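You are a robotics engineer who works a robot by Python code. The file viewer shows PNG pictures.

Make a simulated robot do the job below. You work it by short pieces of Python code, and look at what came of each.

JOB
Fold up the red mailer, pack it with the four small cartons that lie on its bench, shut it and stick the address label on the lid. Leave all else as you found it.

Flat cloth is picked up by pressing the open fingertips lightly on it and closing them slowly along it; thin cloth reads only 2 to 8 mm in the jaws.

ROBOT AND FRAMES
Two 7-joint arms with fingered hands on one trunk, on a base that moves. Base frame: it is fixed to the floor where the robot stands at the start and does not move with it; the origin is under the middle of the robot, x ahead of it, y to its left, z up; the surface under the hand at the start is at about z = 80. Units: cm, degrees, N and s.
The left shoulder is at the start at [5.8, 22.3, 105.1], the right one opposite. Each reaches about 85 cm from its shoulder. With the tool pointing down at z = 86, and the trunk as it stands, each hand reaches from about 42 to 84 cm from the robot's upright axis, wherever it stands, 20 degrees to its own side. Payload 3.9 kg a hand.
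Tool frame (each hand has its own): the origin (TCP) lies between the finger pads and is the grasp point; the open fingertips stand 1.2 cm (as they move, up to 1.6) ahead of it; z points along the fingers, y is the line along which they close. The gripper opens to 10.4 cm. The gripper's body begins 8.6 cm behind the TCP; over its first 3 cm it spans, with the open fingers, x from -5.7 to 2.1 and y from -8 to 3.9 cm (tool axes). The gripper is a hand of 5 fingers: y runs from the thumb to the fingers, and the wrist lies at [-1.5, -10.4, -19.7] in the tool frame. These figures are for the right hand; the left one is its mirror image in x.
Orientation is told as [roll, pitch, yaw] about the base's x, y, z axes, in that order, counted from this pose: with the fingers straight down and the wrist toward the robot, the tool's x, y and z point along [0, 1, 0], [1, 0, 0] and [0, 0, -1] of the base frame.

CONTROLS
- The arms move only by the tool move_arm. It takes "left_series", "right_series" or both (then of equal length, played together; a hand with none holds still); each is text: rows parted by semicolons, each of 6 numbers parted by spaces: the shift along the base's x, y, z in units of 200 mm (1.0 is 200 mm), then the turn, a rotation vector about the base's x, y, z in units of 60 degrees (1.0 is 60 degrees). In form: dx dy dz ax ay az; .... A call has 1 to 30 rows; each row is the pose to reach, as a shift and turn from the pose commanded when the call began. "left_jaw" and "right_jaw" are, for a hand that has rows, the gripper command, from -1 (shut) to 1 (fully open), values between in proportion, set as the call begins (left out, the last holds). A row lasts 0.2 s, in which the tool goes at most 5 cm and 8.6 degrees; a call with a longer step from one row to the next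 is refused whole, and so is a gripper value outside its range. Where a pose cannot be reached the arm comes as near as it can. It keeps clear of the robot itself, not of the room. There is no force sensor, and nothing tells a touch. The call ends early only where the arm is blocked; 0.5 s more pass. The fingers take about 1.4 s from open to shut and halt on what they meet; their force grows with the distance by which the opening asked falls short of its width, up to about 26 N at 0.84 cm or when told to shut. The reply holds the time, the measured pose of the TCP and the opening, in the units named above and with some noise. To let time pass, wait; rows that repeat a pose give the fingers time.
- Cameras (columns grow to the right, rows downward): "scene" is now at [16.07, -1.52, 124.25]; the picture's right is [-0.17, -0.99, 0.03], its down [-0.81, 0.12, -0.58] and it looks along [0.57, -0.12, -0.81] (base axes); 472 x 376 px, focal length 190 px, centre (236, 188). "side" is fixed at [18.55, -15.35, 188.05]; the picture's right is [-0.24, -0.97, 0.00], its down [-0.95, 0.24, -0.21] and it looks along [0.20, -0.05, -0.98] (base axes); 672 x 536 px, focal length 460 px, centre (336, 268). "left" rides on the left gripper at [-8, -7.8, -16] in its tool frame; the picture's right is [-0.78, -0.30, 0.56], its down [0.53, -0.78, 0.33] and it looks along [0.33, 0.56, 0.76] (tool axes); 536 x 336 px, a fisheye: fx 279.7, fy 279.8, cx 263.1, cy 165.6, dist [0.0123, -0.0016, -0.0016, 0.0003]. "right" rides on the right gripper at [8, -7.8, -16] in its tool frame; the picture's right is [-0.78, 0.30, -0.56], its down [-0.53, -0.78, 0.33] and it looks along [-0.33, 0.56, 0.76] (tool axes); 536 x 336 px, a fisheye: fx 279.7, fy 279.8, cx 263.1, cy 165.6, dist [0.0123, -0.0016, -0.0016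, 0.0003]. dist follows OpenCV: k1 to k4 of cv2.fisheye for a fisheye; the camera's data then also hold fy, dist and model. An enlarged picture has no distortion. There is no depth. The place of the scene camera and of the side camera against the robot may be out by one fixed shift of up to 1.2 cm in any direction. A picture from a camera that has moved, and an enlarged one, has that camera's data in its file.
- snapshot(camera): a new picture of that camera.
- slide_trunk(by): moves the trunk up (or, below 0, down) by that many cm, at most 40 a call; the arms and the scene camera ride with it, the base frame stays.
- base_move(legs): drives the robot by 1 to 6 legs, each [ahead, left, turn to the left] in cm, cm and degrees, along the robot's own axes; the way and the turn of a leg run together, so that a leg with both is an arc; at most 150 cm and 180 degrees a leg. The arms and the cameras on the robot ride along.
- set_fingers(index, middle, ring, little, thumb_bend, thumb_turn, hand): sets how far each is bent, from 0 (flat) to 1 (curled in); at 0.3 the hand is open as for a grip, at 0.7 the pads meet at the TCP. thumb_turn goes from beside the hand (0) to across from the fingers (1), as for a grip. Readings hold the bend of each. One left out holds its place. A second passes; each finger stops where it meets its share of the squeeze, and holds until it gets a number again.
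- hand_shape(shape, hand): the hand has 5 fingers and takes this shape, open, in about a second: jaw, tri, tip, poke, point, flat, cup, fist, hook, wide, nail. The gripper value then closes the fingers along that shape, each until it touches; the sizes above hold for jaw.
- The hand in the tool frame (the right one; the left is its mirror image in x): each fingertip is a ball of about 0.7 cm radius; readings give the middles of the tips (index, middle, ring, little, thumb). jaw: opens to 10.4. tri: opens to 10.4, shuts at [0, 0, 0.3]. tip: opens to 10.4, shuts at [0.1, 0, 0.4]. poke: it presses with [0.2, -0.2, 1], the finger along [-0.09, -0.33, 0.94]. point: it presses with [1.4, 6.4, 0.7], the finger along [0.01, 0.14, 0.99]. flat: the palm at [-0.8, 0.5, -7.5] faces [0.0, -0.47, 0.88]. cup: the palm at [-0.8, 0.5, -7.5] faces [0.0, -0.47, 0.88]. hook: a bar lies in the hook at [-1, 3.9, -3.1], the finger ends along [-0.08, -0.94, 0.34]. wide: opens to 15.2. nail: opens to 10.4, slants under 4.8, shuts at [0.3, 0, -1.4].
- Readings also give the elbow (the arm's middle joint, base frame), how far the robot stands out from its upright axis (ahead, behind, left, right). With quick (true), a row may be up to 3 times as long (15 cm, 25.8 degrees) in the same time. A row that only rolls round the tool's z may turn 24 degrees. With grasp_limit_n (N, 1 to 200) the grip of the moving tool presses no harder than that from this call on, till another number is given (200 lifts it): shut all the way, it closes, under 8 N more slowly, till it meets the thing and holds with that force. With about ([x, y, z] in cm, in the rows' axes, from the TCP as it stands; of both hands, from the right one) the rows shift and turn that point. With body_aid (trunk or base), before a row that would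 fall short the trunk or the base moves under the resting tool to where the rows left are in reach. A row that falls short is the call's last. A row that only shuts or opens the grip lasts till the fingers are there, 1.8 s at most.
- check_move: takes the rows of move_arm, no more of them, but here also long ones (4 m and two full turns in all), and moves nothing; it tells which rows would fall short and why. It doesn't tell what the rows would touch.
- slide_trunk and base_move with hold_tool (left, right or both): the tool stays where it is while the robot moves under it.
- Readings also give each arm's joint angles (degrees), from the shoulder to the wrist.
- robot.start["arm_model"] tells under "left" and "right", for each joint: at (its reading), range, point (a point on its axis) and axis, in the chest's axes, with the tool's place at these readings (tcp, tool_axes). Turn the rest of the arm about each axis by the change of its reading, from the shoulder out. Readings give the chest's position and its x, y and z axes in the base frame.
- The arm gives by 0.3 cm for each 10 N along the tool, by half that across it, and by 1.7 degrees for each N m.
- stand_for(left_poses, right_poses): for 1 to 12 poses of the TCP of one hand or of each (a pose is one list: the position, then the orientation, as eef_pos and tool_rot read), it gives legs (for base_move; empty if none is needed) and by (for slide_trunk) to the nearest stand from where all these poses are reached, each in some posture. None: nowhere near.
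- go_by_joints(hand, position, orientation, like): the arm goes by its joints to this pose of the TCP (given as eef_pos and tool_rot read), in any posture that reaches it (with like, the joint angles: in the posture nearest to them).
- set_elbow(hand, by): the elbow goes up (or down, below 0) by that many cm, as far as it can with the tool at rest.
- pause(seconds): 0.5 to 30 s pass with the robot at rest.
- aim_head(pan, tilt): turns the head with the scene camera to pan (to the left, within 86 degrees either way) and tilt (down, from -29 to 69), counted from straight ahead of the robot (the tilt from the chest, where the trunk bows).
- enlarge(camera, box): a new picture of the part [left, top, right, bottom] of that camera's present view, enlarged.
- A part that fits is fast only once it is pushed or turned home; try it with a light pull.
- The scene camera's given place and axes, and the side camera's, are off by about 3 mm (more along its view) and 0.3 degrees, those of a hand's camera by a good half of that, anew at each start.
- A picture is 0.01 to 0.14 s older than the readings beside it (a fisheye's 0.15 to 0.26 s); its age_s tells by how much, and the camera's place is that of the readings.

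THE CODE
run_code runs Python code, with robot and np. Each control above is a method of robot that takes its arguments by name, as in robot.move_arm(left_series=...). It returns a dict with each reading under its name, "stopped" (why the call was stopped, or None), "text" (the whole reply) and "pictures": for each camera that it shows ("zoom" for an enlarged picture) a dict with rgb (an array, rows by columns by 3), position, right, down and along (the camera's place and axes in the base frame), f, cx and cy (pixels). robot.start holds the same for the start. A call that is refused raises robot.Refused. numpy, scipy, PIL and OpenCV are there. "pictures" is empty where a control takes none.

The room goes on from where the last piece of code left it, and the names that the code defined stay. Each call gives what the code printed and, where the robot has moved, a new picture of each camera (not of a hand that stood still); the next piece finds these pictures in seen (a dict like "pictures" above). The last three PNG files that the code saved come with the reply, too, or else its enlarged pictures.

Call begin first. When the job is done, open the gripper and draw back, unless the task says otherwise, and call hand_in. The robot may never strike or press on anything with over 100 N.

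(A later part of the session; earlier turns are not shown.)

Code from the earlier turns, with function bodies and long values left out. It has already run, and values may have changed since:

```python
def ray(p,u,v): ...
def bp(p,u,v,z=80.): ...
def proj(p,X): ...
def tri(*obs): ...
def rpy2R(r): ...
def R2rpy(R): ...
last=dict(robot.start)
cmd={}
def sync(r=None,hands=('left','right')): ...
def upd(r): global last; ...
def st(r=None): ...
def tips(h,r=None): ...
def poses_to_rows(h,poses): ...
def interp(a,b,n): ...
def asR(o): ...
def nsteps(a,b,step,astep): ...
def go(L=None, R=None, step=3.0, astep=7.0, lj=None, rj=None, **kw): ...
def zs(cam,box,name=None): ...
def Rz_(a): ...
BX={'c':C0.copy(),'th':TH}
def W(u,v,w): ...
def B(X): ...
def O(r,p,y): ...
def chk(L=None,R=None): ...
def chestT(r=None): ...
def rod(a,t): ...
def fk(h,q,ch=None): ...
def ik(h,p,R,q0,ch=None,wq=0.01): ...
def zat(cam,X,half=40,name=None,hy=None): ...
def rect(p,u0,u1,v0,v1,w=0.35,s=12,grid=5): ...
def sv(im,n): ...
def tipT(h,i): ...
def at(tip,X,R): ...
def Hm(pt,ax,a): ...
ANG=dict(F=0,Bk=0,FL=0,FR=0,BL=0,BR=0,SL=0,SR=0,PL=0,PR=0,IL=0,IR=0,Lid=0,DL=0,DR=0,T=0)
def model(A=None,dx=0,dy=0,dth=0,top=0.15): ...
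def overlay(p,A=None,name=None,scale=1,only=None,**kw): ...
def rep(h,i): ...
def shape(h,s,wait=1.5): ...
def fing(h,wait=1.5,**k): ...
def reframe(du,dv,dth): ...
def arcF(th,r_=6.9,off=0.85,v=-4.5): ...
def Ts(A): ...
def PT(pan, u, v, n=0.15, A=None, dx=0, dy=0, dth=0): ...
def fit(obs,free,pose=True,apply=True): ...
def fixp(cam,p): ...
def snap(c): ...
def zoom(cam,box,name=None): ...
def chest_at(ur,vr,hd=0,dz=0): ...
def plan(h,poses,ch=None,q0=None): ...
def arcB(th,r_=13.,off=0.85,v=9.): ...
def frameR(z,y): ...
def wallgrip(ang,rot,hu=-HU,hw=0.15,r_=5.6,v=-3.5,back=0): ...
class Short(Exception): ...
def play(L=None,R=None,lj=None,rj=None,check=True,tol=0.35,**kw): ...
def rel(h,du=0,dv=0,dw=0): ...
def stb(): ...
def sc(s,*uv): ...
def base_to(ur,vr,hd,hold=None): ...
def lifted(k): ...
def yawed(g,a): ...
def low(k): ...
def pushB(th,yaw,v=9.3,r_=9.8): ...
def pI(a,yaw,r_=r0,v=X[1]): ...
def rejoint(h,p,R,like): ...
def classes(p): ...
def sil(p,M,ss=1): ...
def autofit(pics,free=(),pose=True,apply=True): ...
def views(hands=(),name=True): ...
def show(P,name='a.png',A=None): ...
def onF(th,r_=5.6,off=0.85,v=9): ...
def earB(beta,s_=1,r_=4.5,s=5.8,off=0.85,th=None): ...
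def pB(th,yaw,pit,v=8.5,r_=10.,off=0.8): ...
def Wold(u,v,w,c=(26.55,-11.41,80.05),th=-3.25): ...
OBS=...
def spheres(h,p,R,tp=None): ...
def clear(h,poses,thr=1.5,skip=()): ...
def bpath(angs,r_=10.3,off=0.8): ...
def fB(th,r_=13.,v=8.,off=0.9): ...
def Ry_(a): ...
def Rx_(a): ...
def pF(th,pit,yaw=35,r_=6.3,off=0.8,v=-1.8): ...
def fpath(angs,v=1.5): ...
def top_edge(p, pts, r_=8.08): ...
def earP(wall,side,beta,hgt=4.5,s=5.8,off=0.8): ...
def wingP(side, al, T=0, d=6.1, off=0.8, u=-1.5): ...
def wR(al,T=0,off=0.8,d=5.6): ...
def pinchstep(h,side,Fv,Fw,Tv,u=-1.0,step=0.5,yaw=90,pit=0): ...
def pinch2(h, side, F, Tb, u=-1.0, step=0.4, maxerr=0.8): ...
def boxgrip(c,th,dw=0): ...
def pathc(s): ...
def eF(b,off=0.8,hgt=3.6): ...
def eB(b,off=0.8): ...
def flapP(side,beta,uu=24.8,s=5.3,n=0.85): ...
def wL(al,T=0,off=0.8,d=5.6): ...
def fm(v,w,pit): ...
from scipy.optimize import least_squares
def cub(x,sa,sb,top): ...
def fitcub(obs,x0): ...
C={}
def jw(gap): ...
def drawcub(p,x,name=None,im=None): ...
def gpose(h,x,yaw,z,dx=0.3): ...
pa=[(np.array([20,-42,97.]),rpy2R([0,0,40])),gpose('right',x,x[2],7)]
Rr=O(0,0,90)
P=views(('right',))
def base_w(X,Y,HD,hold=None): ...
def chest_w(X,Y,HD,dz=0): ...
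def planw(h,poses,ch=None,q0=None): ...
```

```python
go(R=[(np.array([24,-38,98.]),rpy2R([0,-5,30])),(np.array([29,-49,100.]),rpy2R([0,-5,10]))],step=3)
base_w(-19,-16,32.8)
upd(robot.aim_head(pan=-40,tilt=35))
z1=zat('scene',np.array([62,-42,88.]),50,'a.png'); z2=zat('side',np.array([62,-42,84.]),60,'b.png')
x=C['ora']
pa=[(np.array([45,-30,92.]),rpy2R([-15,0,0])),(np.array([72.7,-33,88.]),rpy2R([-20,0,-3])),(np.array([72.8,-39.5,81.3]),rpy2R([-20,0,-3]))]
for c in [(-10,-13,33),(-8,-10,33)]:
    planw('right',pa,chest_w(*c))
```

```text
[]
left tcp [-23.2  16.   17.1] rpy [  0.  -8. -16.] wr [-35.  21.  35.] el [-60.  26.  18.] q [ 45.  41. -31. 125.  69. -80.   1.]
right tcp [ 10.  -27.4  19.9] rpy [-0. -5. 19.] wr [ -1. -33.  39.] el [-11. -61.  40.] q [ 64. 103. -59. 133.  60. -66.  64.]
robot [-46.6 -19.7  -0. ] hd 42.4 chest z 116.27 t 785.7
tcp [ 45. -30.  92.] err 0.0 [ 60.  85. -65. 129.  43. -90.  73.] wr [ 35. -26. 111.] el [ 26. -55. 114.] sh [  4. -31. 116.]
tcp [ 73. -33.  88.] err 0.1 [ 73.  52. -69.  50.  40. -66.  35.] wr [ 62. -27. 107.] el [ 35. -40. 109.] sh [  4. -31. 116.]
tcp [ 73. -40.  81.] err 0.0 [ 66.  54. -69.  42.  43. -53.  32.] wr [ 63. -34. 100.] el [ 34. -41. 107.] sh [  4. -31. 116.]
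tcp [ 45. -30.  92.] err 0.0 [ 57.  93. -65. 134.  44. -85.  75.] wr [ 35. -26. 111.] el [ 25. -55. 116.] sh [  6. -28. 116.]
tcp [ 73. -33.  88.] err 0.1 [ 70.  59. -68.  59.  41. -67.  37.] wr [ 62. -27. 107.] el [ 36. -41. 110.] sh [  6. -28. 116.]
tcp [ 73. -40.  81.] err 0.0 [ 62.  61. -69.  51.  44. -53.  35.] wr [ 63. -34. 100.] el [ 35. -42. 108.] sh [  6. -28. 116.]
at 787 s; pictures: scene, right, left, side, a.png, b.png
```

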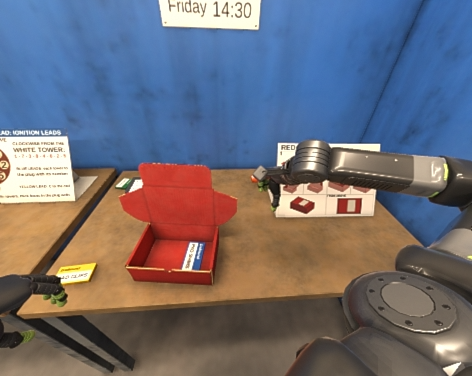

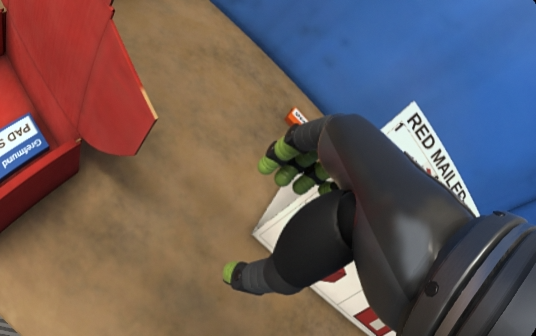

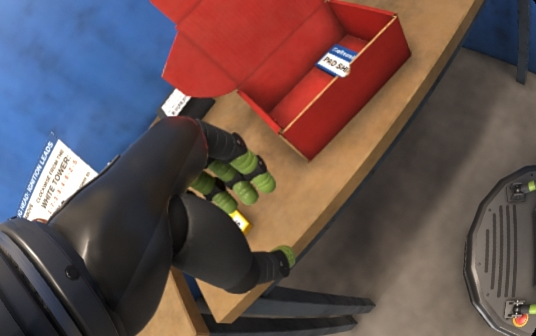

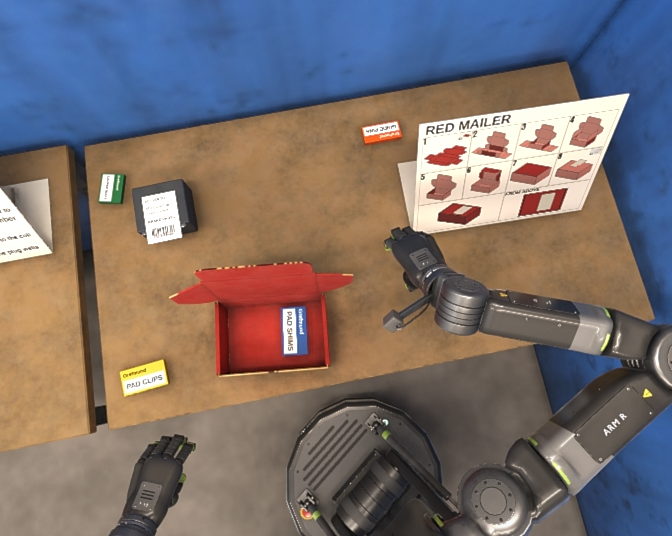

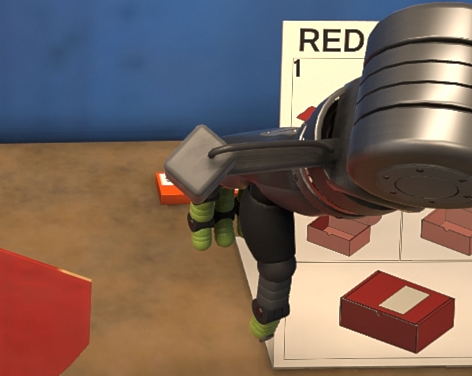

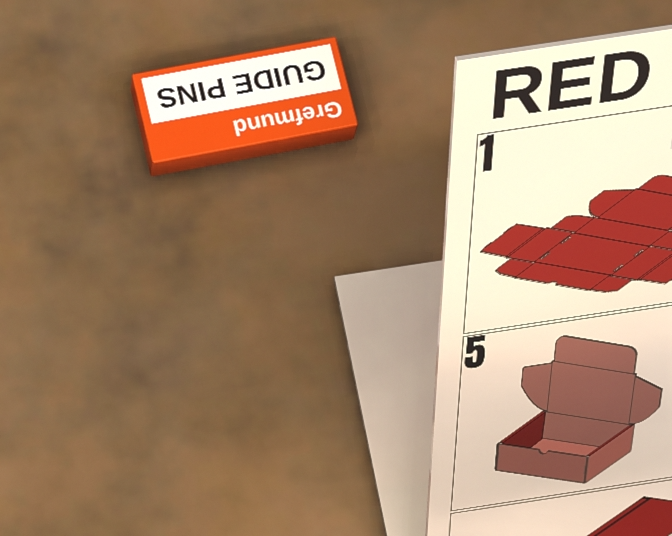

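```python
print('foot',bp(z2,335,276,80.2),'top',tri((z2,456,57),(z1,283,21)))
zg=zoom('side',[50,200,130,290],'a.png')
ps=snap('side'); print('bench back edge',bp(ps,380,100,80.05),bp(ps,100,143,80.05))
for c in [(-8,-3,33),(-6,0,33)]:
    pa=[(np.array([45,-30,92.]),rpy2R([-15,0,0])),(np.array([72.7,-33,88.]),rpy2R([-22,0,-3])),(np.array([72.8,-39.5,81.3]),rpy2R([-22,0,-3]))]
    planw('right',pa,chest_w(*c))
zw=zoom('scene',[100,0,330,185],'b.png')
```

```text
foot [ 63.86 -43.32  80.2 ] top (array([ 59.52, -42.67, 107.06]), [0.1, 0.1])
bench back edge [ 82.2  -43.7   80.05] [87.93 28.81 80.05]
tcp [ 45. -30.  92.] err 0.0 [ 56. 107. -70. 133.  45. -69.  71.] wr [ 35. -26. 111.] el [ 19. -50. 121.] sh [  6. -21. 116.]
tcp [ 73. -33.  88.] err 0.1 [ 70.  65. -72.  58.  45. -61.  32.] wr [ 63. -26. 107.] el [ 34. -37. 111.] sh [  6. -21. 116.]
tcp [ 73. -40.  81.] err 0.0 [ 62.  64. -72.  45.  50. -47.  27.] wr [ 63. -33. 100.] el [ 34. -37. 108.] sh [  6. -21. 116.]
tcp [ 45. -30.  92.] err 0.0 [ 57. 115. -75. 135.  44. -63.  70.] wr [ 35. -26. 111.] el [ 17. -48. 123.] sh [  8. -18. 116.]
tcp [ 73. -33.  88.] err 0.1 [ 70.  72. -74.  64.  47. -59.  34.] wr [ 63. -26. 107.] el [ 35. -37. 112.] sh [  8. -18. 116.]
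tcp [ 73. -40.  81.] err 0.0 [ 61.  71. -76.  51.  53. -44.  30.] wr [ 63. -33. 100.] el [ 34. -37. 110.] sh [  8. -18. 116.]
at 787 s; pictures: a.png, b.png
```

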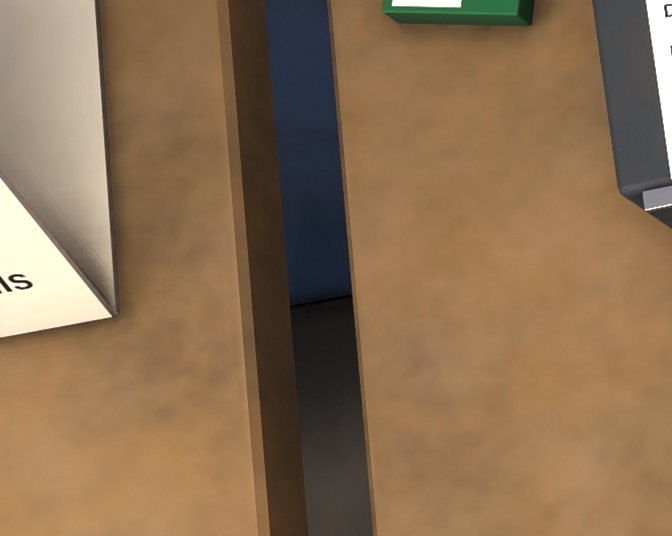

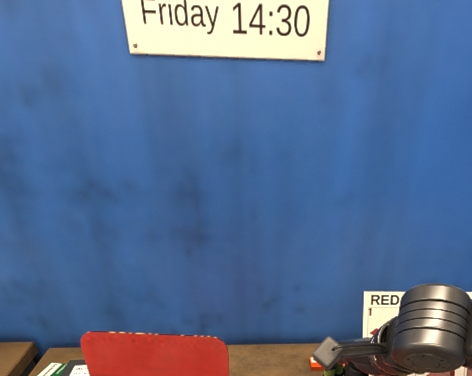

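```python
def setlid():
    OBS['lid']=(W(9.0,0,19.3),Rz_(BX['th']),np.array([0.9,10.8,11.4])); OBS['flaps']=(W(8.2,0,15.5),Rz_(BX['th']),np.array([1.3,18,6.8])); OBS['box']=(W(0,0,4.2),Rz_(BX['th']),np.array([8,12.1,4.3]))
setlid()
def dobs(c,on): oc,oR,oh=OBS[on]; return np.linalg.norm(np.maximum(np.abs((c-oc)@oR)-oh,0))
def dense(h,way,n=5):
    out=[];c=cmd[h]
    for w_ in way: out+=interp(c,w_,n); c=w_
    return out
def armclear(h,poses,ch=None,thr=3):
    q=np.array(last[h+'_joint angles'],float); worst={}
    for k,(p,R) in enumerate(poses):
        q,e=ik(h,p,R,q,ch); _,_,J,_=fk(h,q,ch)
        if e>0.3: worst[('reach',k)]=round(float(e),1)
        for nm,a,b,r_ in (('fore',J[3],J[5],4.6),('upper',J[1],J[3],6.0)):
            for s in np.linspace(0,1,12):
                for on in OBS:
                    d=dobs(a+(b-a)*s,on)-r_
                    if d<thr and d<worst.get((nm,on),(9,0))[0]: worst[(nm,on)]=(round(float(d),1),k)
    print(h,'arm:',worst); clear(h,poses,thr)
way=[(np.array([50,-31.5,100.]),rpy2R([0,-3,5]))]
armclear('right',dense('right',way)); go(R=way,rj=jw(7))
base_w(-8,-3,33,'right')
x=C['ora']
way=[(np.array([62,-31,96.]),rpy2R([-10,0,0])),(np.array([72.7,-33,89.]),rpy2R([-22,0,-3])),(np.array([72.8,-38.5,85.5]),rpy2R([-22,0,-3])),(np.array([72.8,-39.5,81.3]),rpy2R([-22,0,-3]))]
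armclear('right',dense('right',way)); chk(R=way)
```

```text
right arm: {}
right clearance issues: {}
[]
left tcp [-14.   30.6  17. ] rpy [  0.  -8. -15.] wr [-26.  35.  35.] el [-51.  41.  18.] q [ 45.  41. -31. 125.  69. -80.   1.]
right tcp [ 24.6 -23.5  19.9] rpy [ 0. -3. 15.] wr [ 14. -28.  39.] el [ -7. -49.  43.] q [ 63. 115. -65. 120.  72. -51.  46.]
robot [-37.  -5.  -0.] hd 42.6 chest z 116.22 t 793.6
right arm: {}
right clearance issues: {}
every row is in reach
right fingertips at the last pose, as now bent (base frame): [[77.1, -39.2, 80.7], [77.0, -40.7, 81.3], [77.0, -42.2, 82.3], [77.2, -43.1, 84.1], [68.5, -39.3, 81.0]]
at 794 s; pictures: scene, right, left, side
```

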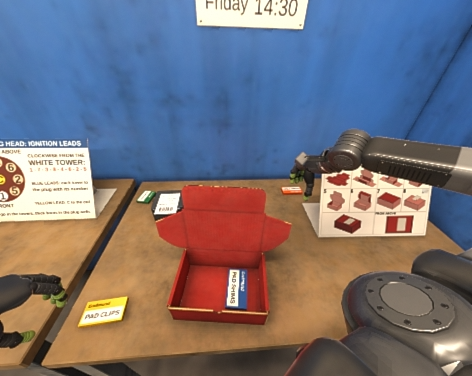

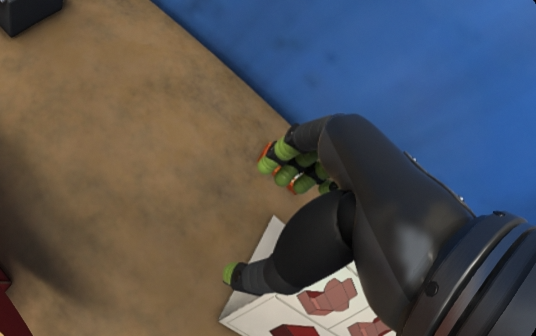

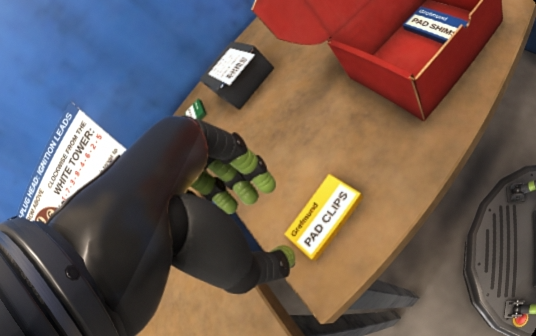

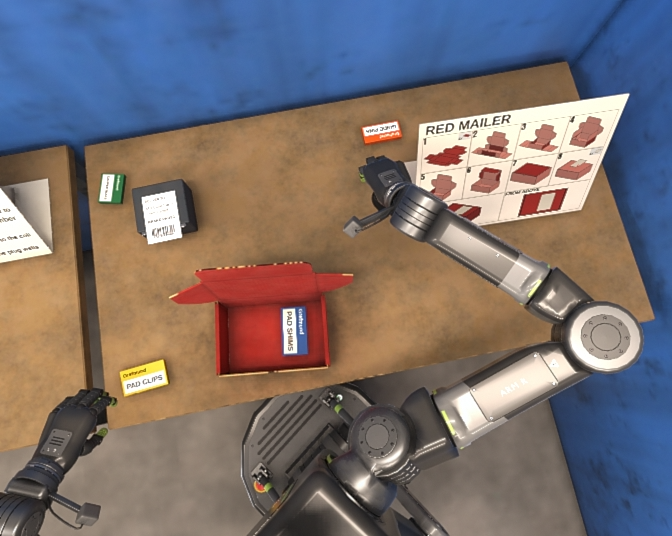

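```python
go(R=way[:3],step=2.5); stb(); print(last['right_elbow'])
pr=zat('right',np.array([72.7,-40.5,81]),90); drawcub(pr,C['ora'],'a.png')
z1=zat('scene',np.array([62,-40,95.]),45,'b.png')
way=[(np.array([72.8,-39.8,81.3]),rpy2R([-15,0,-3]))]
armclear('right',dense('right',way),thr=4)
```

```text
left tcp [-13.9  30.6  17. ] rpy [  0.  -8. -15.] wr [-26.  35.  35.] el [-51.  41.  18.] q [ 45.  41. -31. 125.  69. -80.   1.]
right tcp [ 48.4 -26.8   5.4] rpy [-22.   0.   7.] wr [ 37. -22.  24.] el [  9. -32.  29.] q [ 58.  66. -56.  51.  44. -55.  23.]
robot [-37.  -5.  -0.] hd 42.6 chest z 116.24 t 797.1
[33.17, -37.54, 108.58]
right arm: {('fore', 'card'): (2.1, 4)}
right clearance issues: {('wrist', 'card'): (3.6, 4)}
at 797 s; pictures: scene, right, side, a.png, b.png
```

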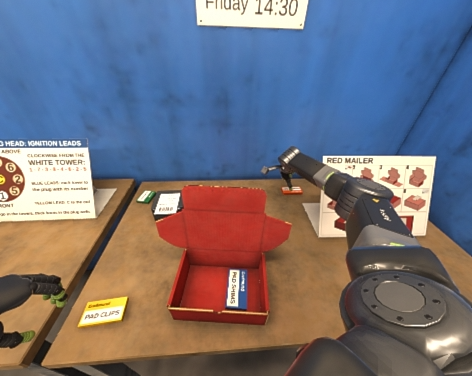

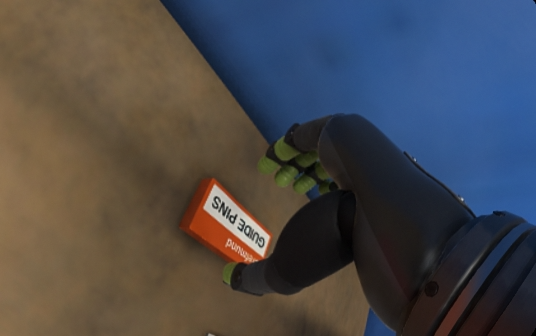

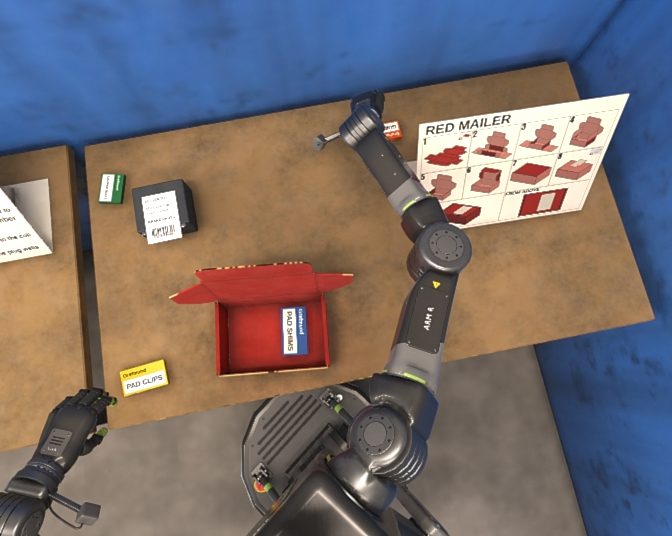

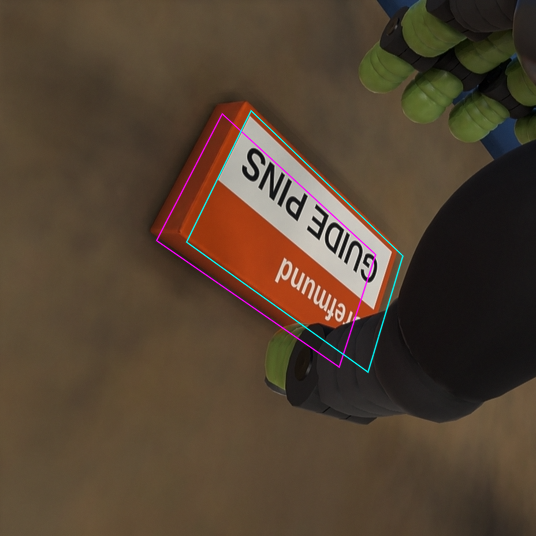

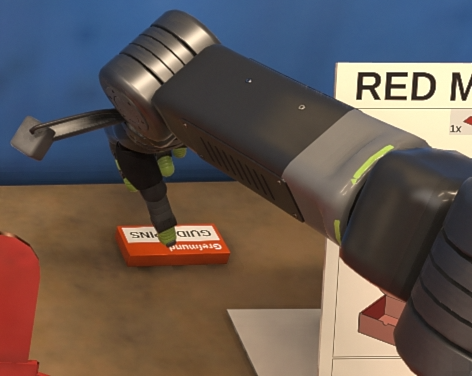

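```python
Ro=rpy2R([-19,0,-3])
go(R=[(np.array([73.0,-39.4,83.0]),Ro)],step=1); go(R=[(np.array([73.0,-39.6,81.35]),Ro)],step=0.4); print(tips('right'))
go(R=(None,None),rj=-1,grasp_limit_n=7); upd(robot.pause(seconds=0.8)); print(last['right_finger_gap'],tips('right'))
go(R=[(np.array([69.5,-28.5,81.45]),Ro)],step=1.0); print(last['right_finger_gap'])
go(R=(None,None),rj=jw(7.5)); upd(robot.pause(seconds=0.6))
go(R=[(np.array([69.5,-28.0,85]),Ro),(np.array([69.3,-29.5,87]),rpy2R([0,0,-3]))],step=1.2)
pr=zat('right',np.array([69.5,-30.3,81]),100,'a.png'); zs=zat('scene',np.array([69.5,-30.3,81]),25,'b.png')
```

```text
[[ 77.27 -39.31  80.8 ]
 [ 77.14 -40.83  81.28]
 [ 77.23 -42.41  82.28]
 [ 77.33 -43.32  83.98]
 [ 68.71 -39.45  81.06]]
3.66 [[ 75.49 -39.06  80.87]
 [ 75.46 -40.59  81.41]
 [ 74.69 -41.96  82.21]
 [ 74.92 -43.08  83.9 ]
 [ 69.88 -39.25  81.13]]
3.66
at 809 s; pictures: scene, right, side, a.png, b.png
```

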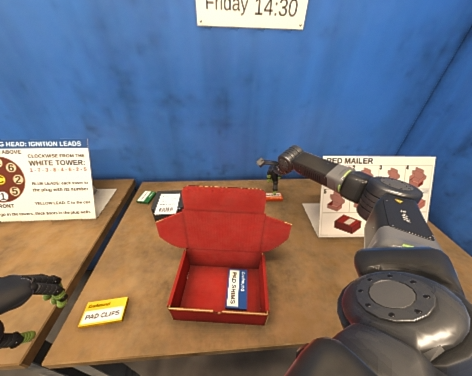

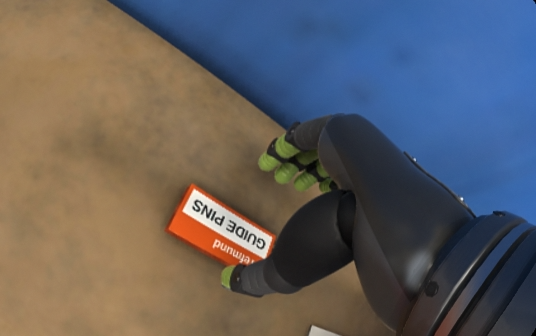

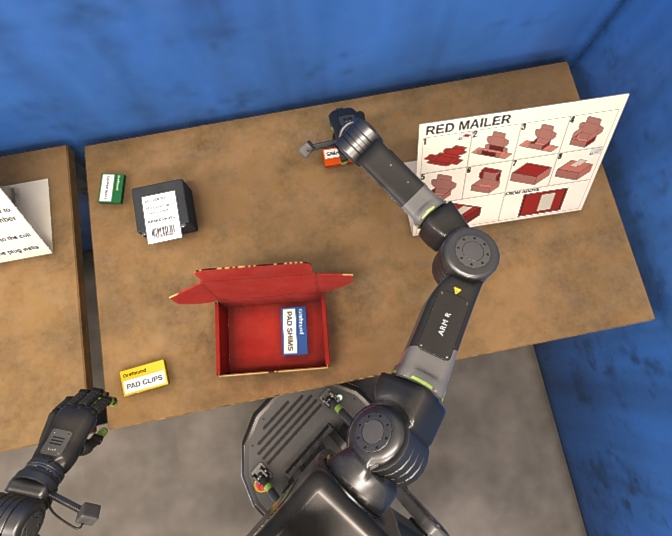

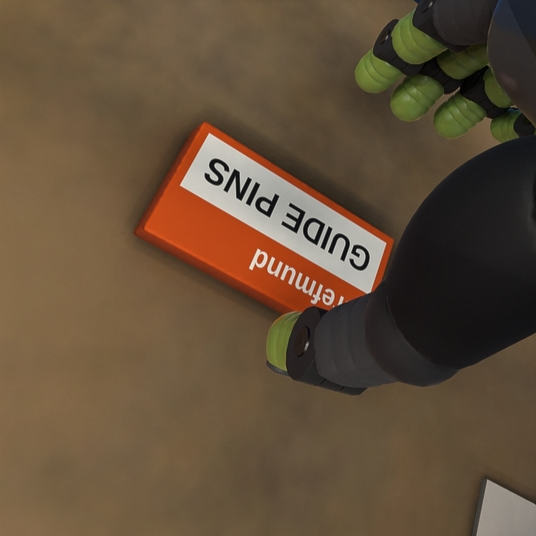

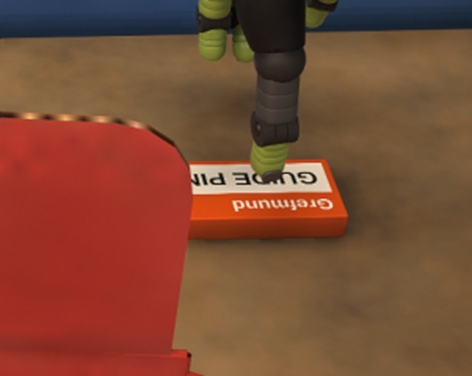

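```python
def fitpose(obs,x0):
    f=lambda y:np.concatenate([proj(p,cub(np.r_[y,x0[3:]],a,b,t))[0]-np.array(uv) for p,a,b,t,uv in obs])
    s=least_squares(f,x0[:3]); print(s.x.round(2),'rms %.1f'%np.sqrt(np.mean(s.fun**2))); return np.r_[s.x,x0[3:]]
x=fitpose([(pr,1,1,1,(205,123)),(pr,-1,1,1,(143,229)),(pr,-1,1,0,(135,234)),(pr,1,-1,1,(395,240))],np.r_[69.5,-30.3,-3,C['ora'][3:]]); C['ora']=x
way=[gpose('right',x,x[2],3),gpose('right',x,x[2],1.2)]; armclear('right',dense('right',way))
go(R=way[:1],step=1.2); go(R=way[1:],step=0.4)
go(R=(None,None),rj=-1,grasp_limit_n=8); upd(robot.pause(seconds=0.8)); print(last['right_finger_gap'],tips('right'))
go(R=[gpose('right',x,x[2],4)],step=0.8)
way=[(np.array([64,-30.5,92.]),rpy2R([0,0,0])),(np.array([50,-32,96.]),rpy2R([0,0,8]))]; armclear('right',dense('right',way))
go(R=way,step=2.5); print(last['right_finger_gap'])
```

```text
[ 69.14 -30.03  -3.89] rms 0.9
right arm: {}
right clearance issues: {}
3.6 [[ 71.76 -29.27  80.91]
 [ 71.59 -31.    80.95]
 [ 71.47 -32.66  81.25]
 [ 70.98 -34.03  82.51]
 [ 66.02 -29.35  80.95]]
right arm: {}
right clearance issues: {}
3.57
at 818 s; pictures: scene, right, side
```

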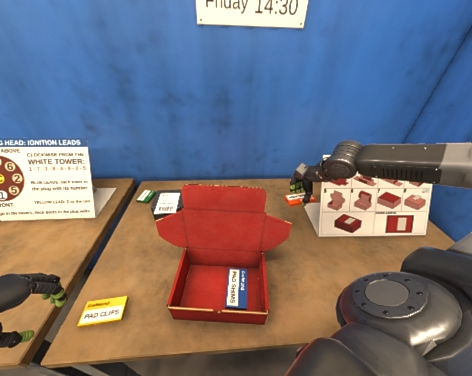

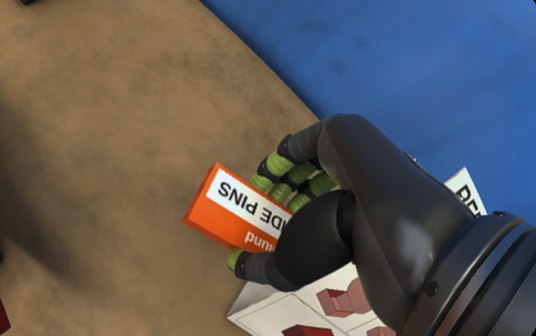

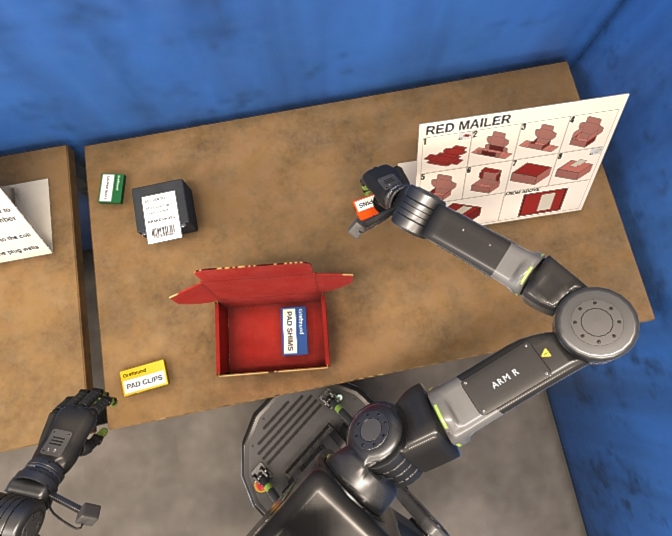

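```python
base_w(-26,-12,32.8)
zi=zat('side',W(0,-3,1),45,'b.png')
Rr=O(0,0,90)
way=[(W(-1,-28,14),O(0,0,55)),(W(-0.5,-14,12.5),O(0,0,88)),(W(0.5,-4.0,12),Rr)]; armclear('right',dense('right',way),thr=1.5)
go(R=way,step=2.5,astep=6)
xb=np.r_[W(0.8,-4.1,0)[:2],BX['th']+90,5.7,10.95,1.35]
drawcub(zi,xb,'b.png'); drawcub(snap('right'),xb,'a.png');
```

```text
[]
left tcp [-30.7  18.5  17. ] rpy [  0.  -8. -16.] wr [-43.  23.  35.] el [-67.  29.  18.] q [ 45.  41. -31. 125.  69. -81.   1.]
right tcp [  8.1 -36.2  16.1] rpy [ 0. -0. 18.] wr [ -1. -41.  36.] el [-23. -60.  46.] q [ 48. 116. -62. 117.  75. -40.  44.]
robot [-53.6 -17.   -0. ] hd 42.3 chest z 116.07 t 820.1
right arm: {}
right clearance issues: {('palm', 'flaps'): (0.9, 14), ('palm2', 'flaps'): (0.8, 14), ('tip3', 'flaps'): (1.5, 14)}
at 824 s; pictures: scene, right, left, side, b.png, a.png
```

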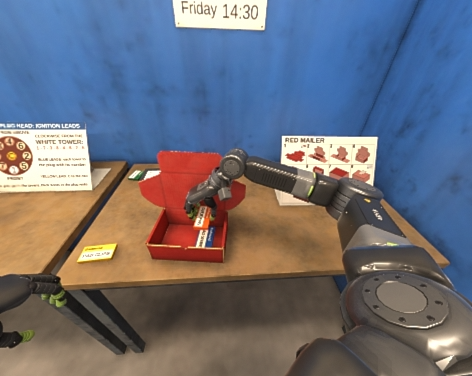

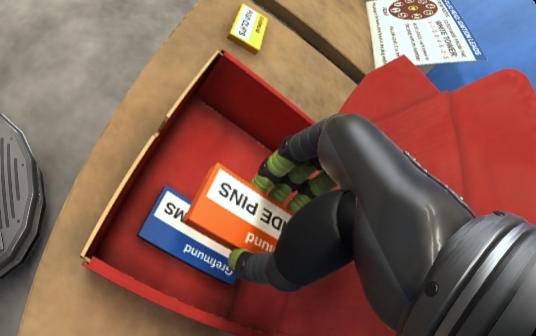

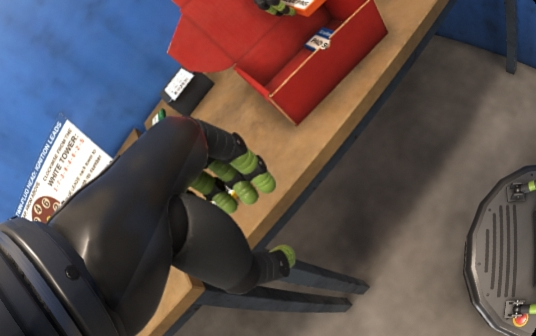

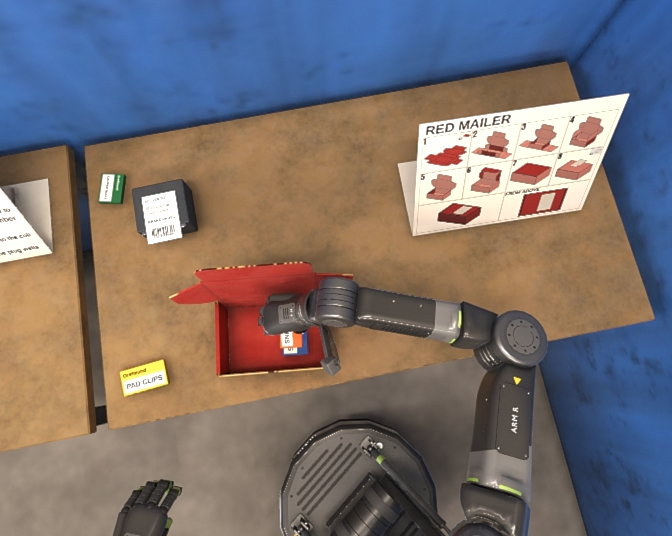

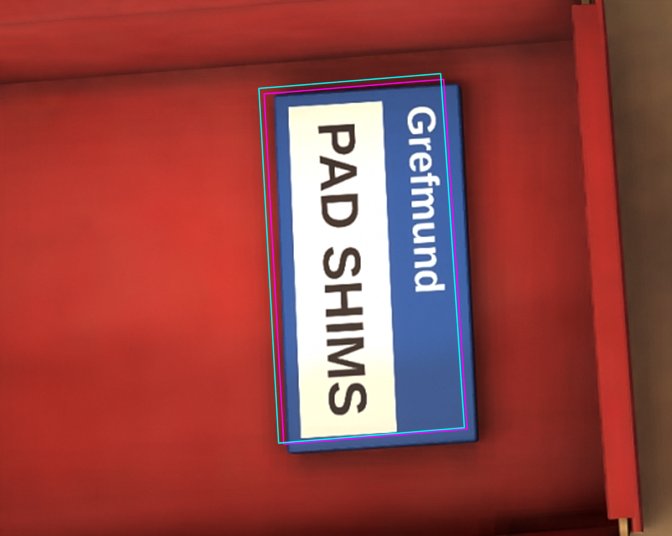

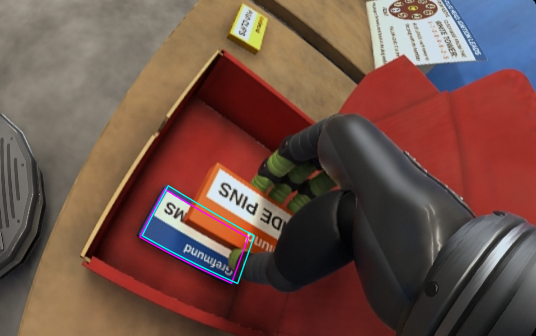

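```python
go(R=[(W(0.4,-4.0,4.2),Rr)],step=1.5); go(R=[(W(0.4,-4.0,2.6),Rr)],step=0.4); stb()
go(R=(None,None),rj=jw(6.0)); upd(robot.pause(seconds=0.6))
go(R=[(W(0.4,-3.9,5),Rr)],step=0.8); go(R=[(W(0.0,-3.6,13),Rr),(W(-7,-22,17),O(0,-5,62))],step=2.5)
P=views(('right',)); autofit(P,['Bk']); show(P)
```

```text
left tcp [-30.6  18.5  17.2] rpy [  0.  -8. -15.] wr [-43.  23.  35.] el [-68.  29.  18.] q [ 45.  41. -31. 125.  69. -81.   1.]
right tcp [ 0.6 -4.   2.7] rpy [-0.  0. 90.] wr [  2. -14.  22.] el [ -8. -43.  25.] q [ 50.  60. -57.  98.  81. -52. -19.]
robot [-53.6 -17.   -0. ] hd 42.3 chest z 116.16 t 827.2
fit {'Bk': 86.6} [ 0.  -0.1 -0.2] cost 0.126
{'c': array([29.56, -4.13, 80.05]), 'th': np.float64(-9.7)}
at 834 s; pictures: scene, right, side, a.png
```

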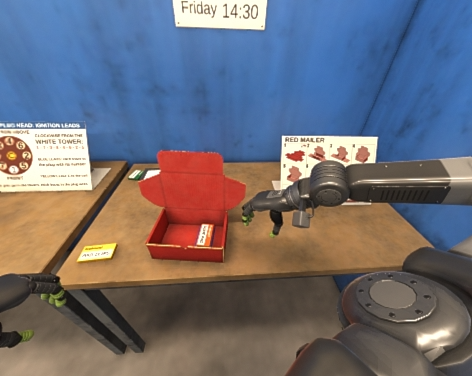

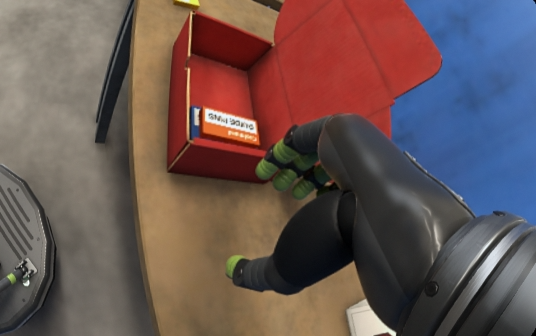

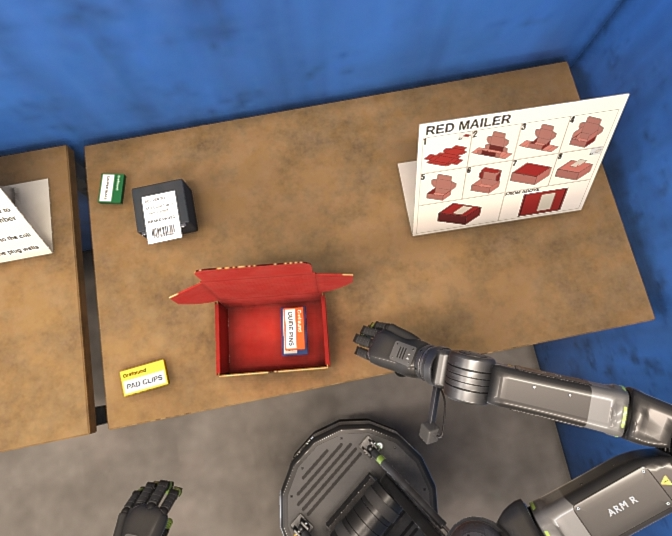

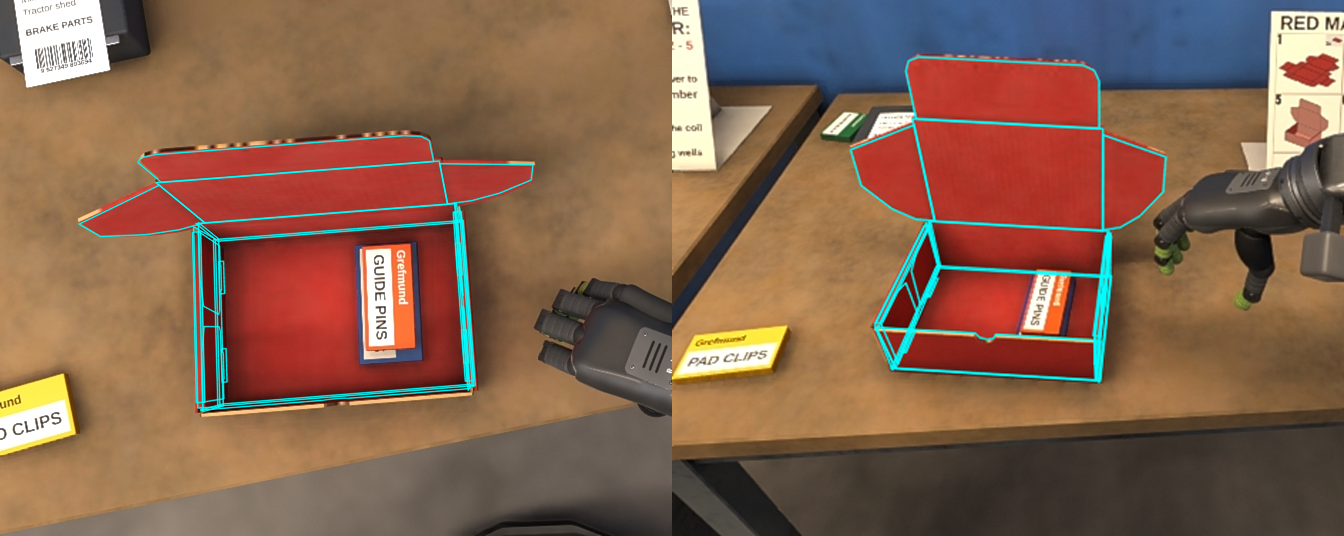

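```python
base_w(-28,8,-27); upd(robot.aim_head(pan=30,tilt=38)); setlid()
x=C['yel']
way=[(np.array([20,18,95.]),rpy2R([0,-4,-25])),gpose('left',x,x[2],7)]; planw('left',way+[gpose('left',x,x[2],1.2)]); armclear('left',dense('left',way))
go(L=way,lj=jw(8.2))
pl=zat('left',np.array([x[0],x[1],81]),100); drawcub(pl,x,'a.png');
```

```text
[]
left tcp [-16.4   0.4  17.1] rpy [  0.  -8. -75.] wr [-18.  14.  35.] el [-26.  37.  18.] q [ 45.  41. -31. 125.  70. -81.   1.]
right tcp [-39.3 -40.3  16.9] rpy [ 0. -5.  2.] wr [-51. -42.  36.] el [-80. -47.  44.] q [ 53. 114. -60. 140.  82. -33.  18.]
robot [-58.9   2.4  -0. ] hd -17.2 chest z 115.99 t 837.8
tcp [20. 18. 95.] err 0.0 [ 14.  49.   3. 139.  42. -98.  35.] wr [ 10.  24. 114.] el [ 1. 46. 95.] sh [-16.  27. 116.]
tcp [27. 26. 87.] err 0.0 [  5.  47.   7. 123.  27. -92.  43.] wr [ 17.  28. 107.] el [-2. 47. 94.] sh [-16.  27. 116.]
tcp [27. 26. 81.] err 0.0 [ -1.  43.   4. 119.  21. -83.  43.] wr [ 17.  28. 101.] el [-5. 47. 92.] sh [-16.  27. 116.]
left arm: {}
left clearance issues: {}
at 843 s; pictures: scene, right, left, side, a.png
```

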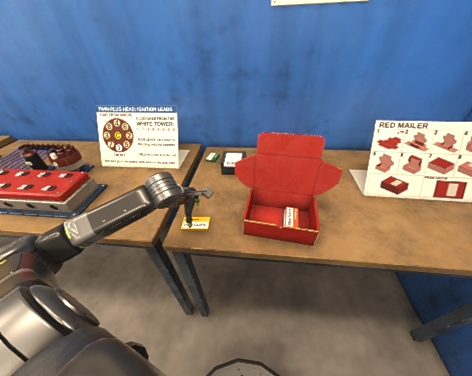

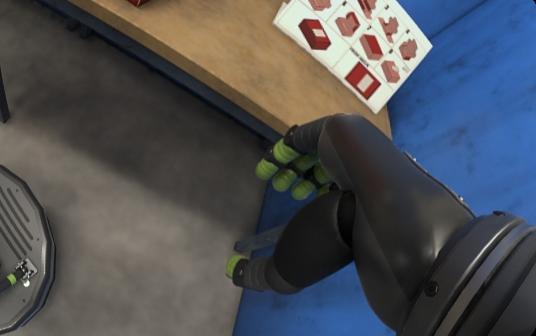

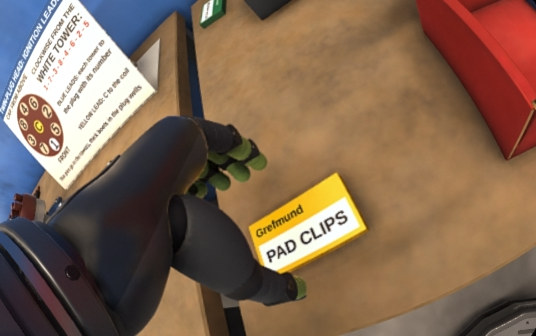

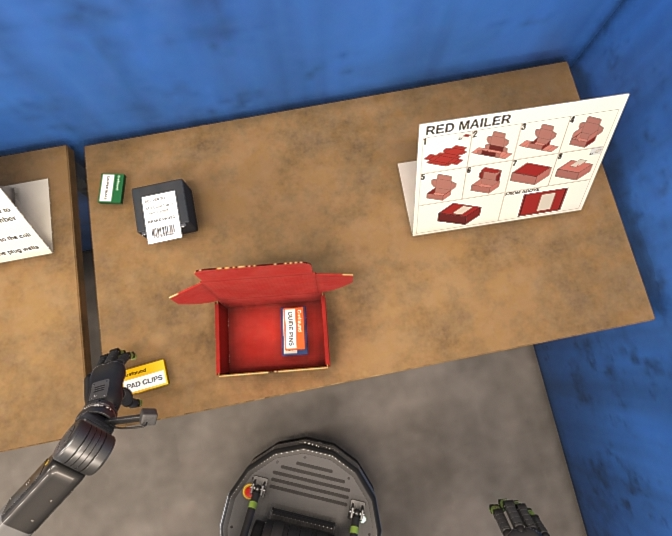

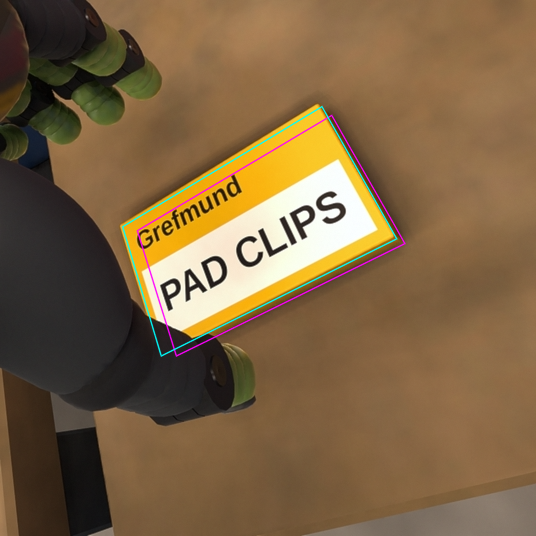

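```python
x=C['yel'].copy(); x[0]+=0.1
go(L=[gpose('left',x,x[2],2.6)],step=1.5); go(L=[gpose('left',x,x[2],1.22)],step=0.4)
go(L=(None,None),lj=-1,grasp_limit_n=8); upd(robot.pause(seconds=0.8)); print(last['left_finger_gap'],tips('left'))
go(L=[gpose('left',x,x[2],4)],step=0.8)
Rl=O(0,0,-90)
way=[(np.array([26,25,93.]),rpy2R([0,0,-15])),(W(-3,20,13),O(0,0,-65)),(W(-1,12,12.5),O(0,0,-88)),(W(0.3,4.1,12),Rl)]; armclear('left',dense('left',way),thr=1)
go(L=way,step=2.5,astep=6); print(last['left_finger_gap'])
P=views(('left',)); show(P); overlay(P[2],{},'b.png',1.6); stb()
```

```text
5.03 [[30.35 26.15 80.76]
 [30.29 27.81 80.73]
 [30.32 29.46 81.17]
 [31.61 31.09 82.33]
 [23.71 26.6  80.79]]
left arm: {}
left clearance issues: {}
5.02
left tcp [ 0.3  4.1 11.9] rpy [  0.  -0. -90.] wr [ 2. 15. 32.] el [-22.  32.  21.] q [ 59.  32. -35.  76.  79. -87. -46.]
right tcp [-39.2 -40.4  16.9] rpy [ 0. -5.  2.] wr [-51. -42.  36.] el [-80. -47.  44.] q [ 53. 114. -60. 140.  82. -33.  18.]
robot [-58.9   2.4  -0. ] hd -17.2 chest z 116.11 t 853.6
at 854 s; pictures: scene, left, side, a.png, b.png
```

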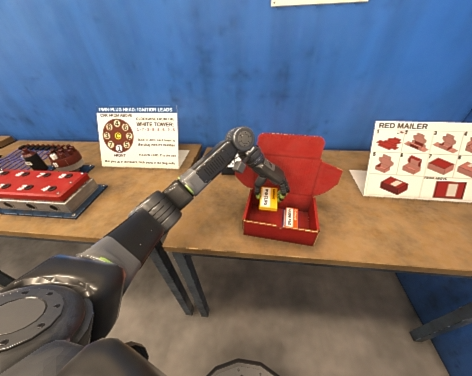

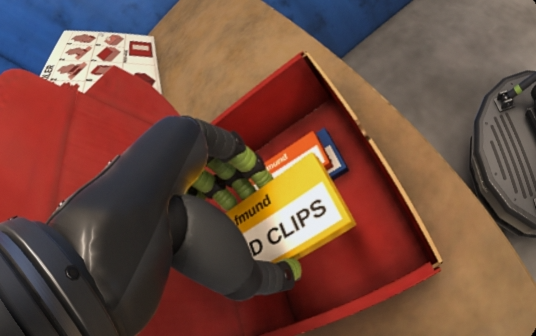

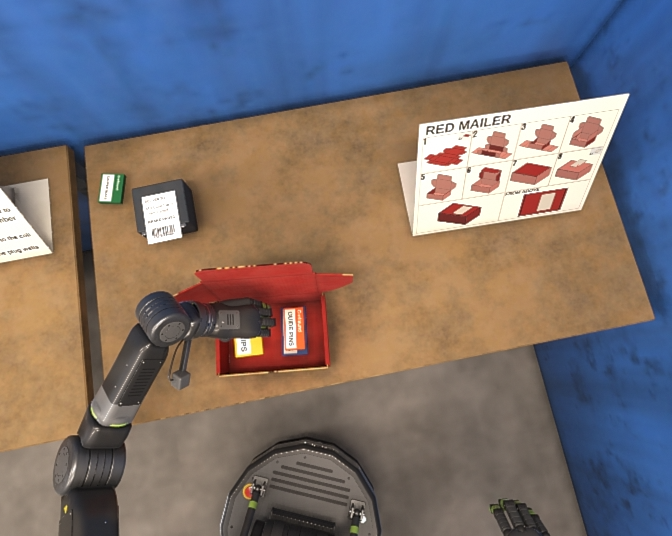

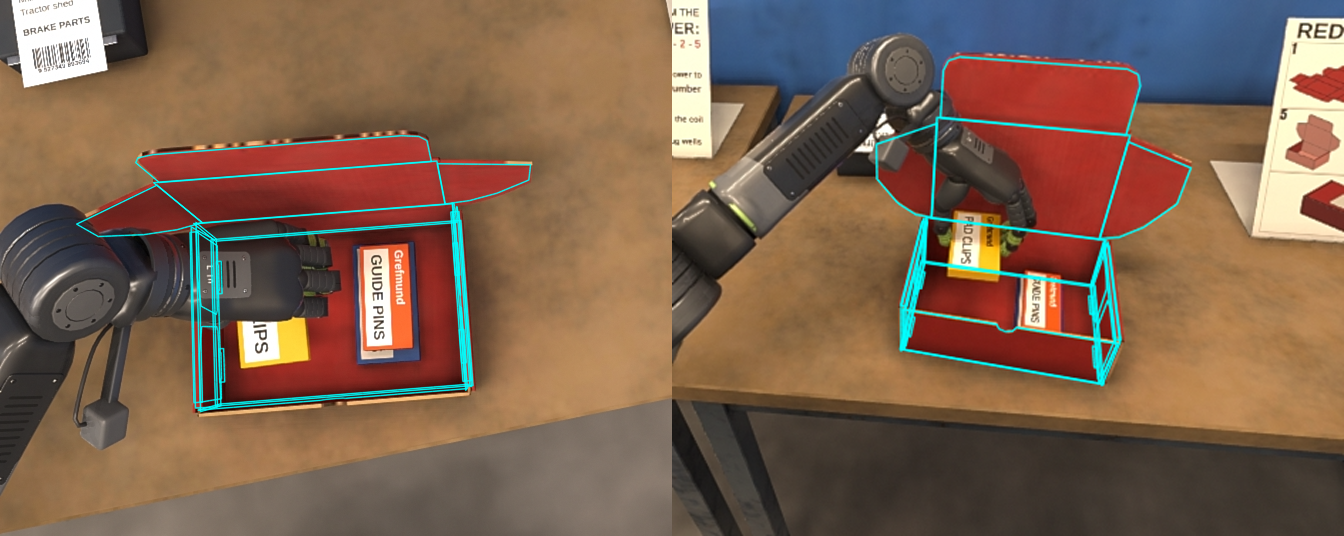

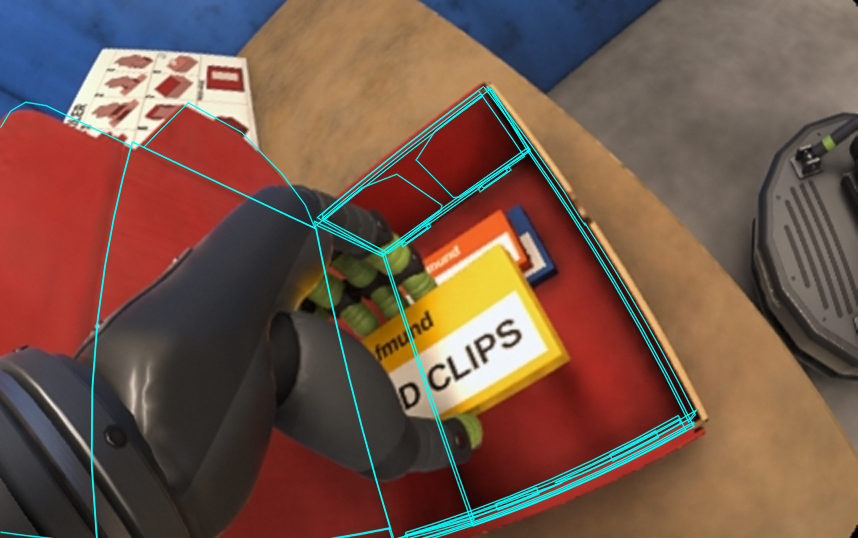

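```python
go(L=[(W(0.5,4.0,3.2),Rl)],step=1.5); go(L=[(W(0.5,4.0,1.52),Rl)],step=0.4); stb()
go(L=(None,None),lj=jw(6.5)); upd(robot.pause(seconds=0.6))
go(L=[(W(0.5,4.0,4),Rl)],step=0.8); go(L=[(W(0.0,3.8,13),Rl),(W(-5,20,16),O(0,-5,-62)),(np.array([30,34,98.]),rpy2R([0,-3,-15]))],step=2.5)
P=views(('left',)); autofit(P,['Bk']); show(P)
zn=zat('scene',np.array([55,50,90.]),60,'b.png'); zs=zat('side',np.array([62,42,85.]),75,'c.png')
```

```text
left tcp [0.5 4.1 1.4] rpy [  0.  -0. -90.] wr [ 2. 15. 21.] el [-23.  31.  17.] q [ 51.  30. -36.  69.  76. -78. -56.]
right tcp [-39.3 -40.3  16.8] rpy [ 0. -5.  2.] wr [-51. -42.  36.] el [-80. -47.  44.] q [ 53. 114. -60. 140.  82. -33.  18.]
robot [-58.9   2.4  -0. ] hd -17.2 chest z 116.11 t 856.4
fit {'Bk': 86.6} [0. 0. 0.] cost 0.331
{'c': array([29.56, -4.13, 80.05]), 'th': np.float64(-9.7)}
at 864 s; pictures: scene, left, side, a.png, b.png, c.png
```

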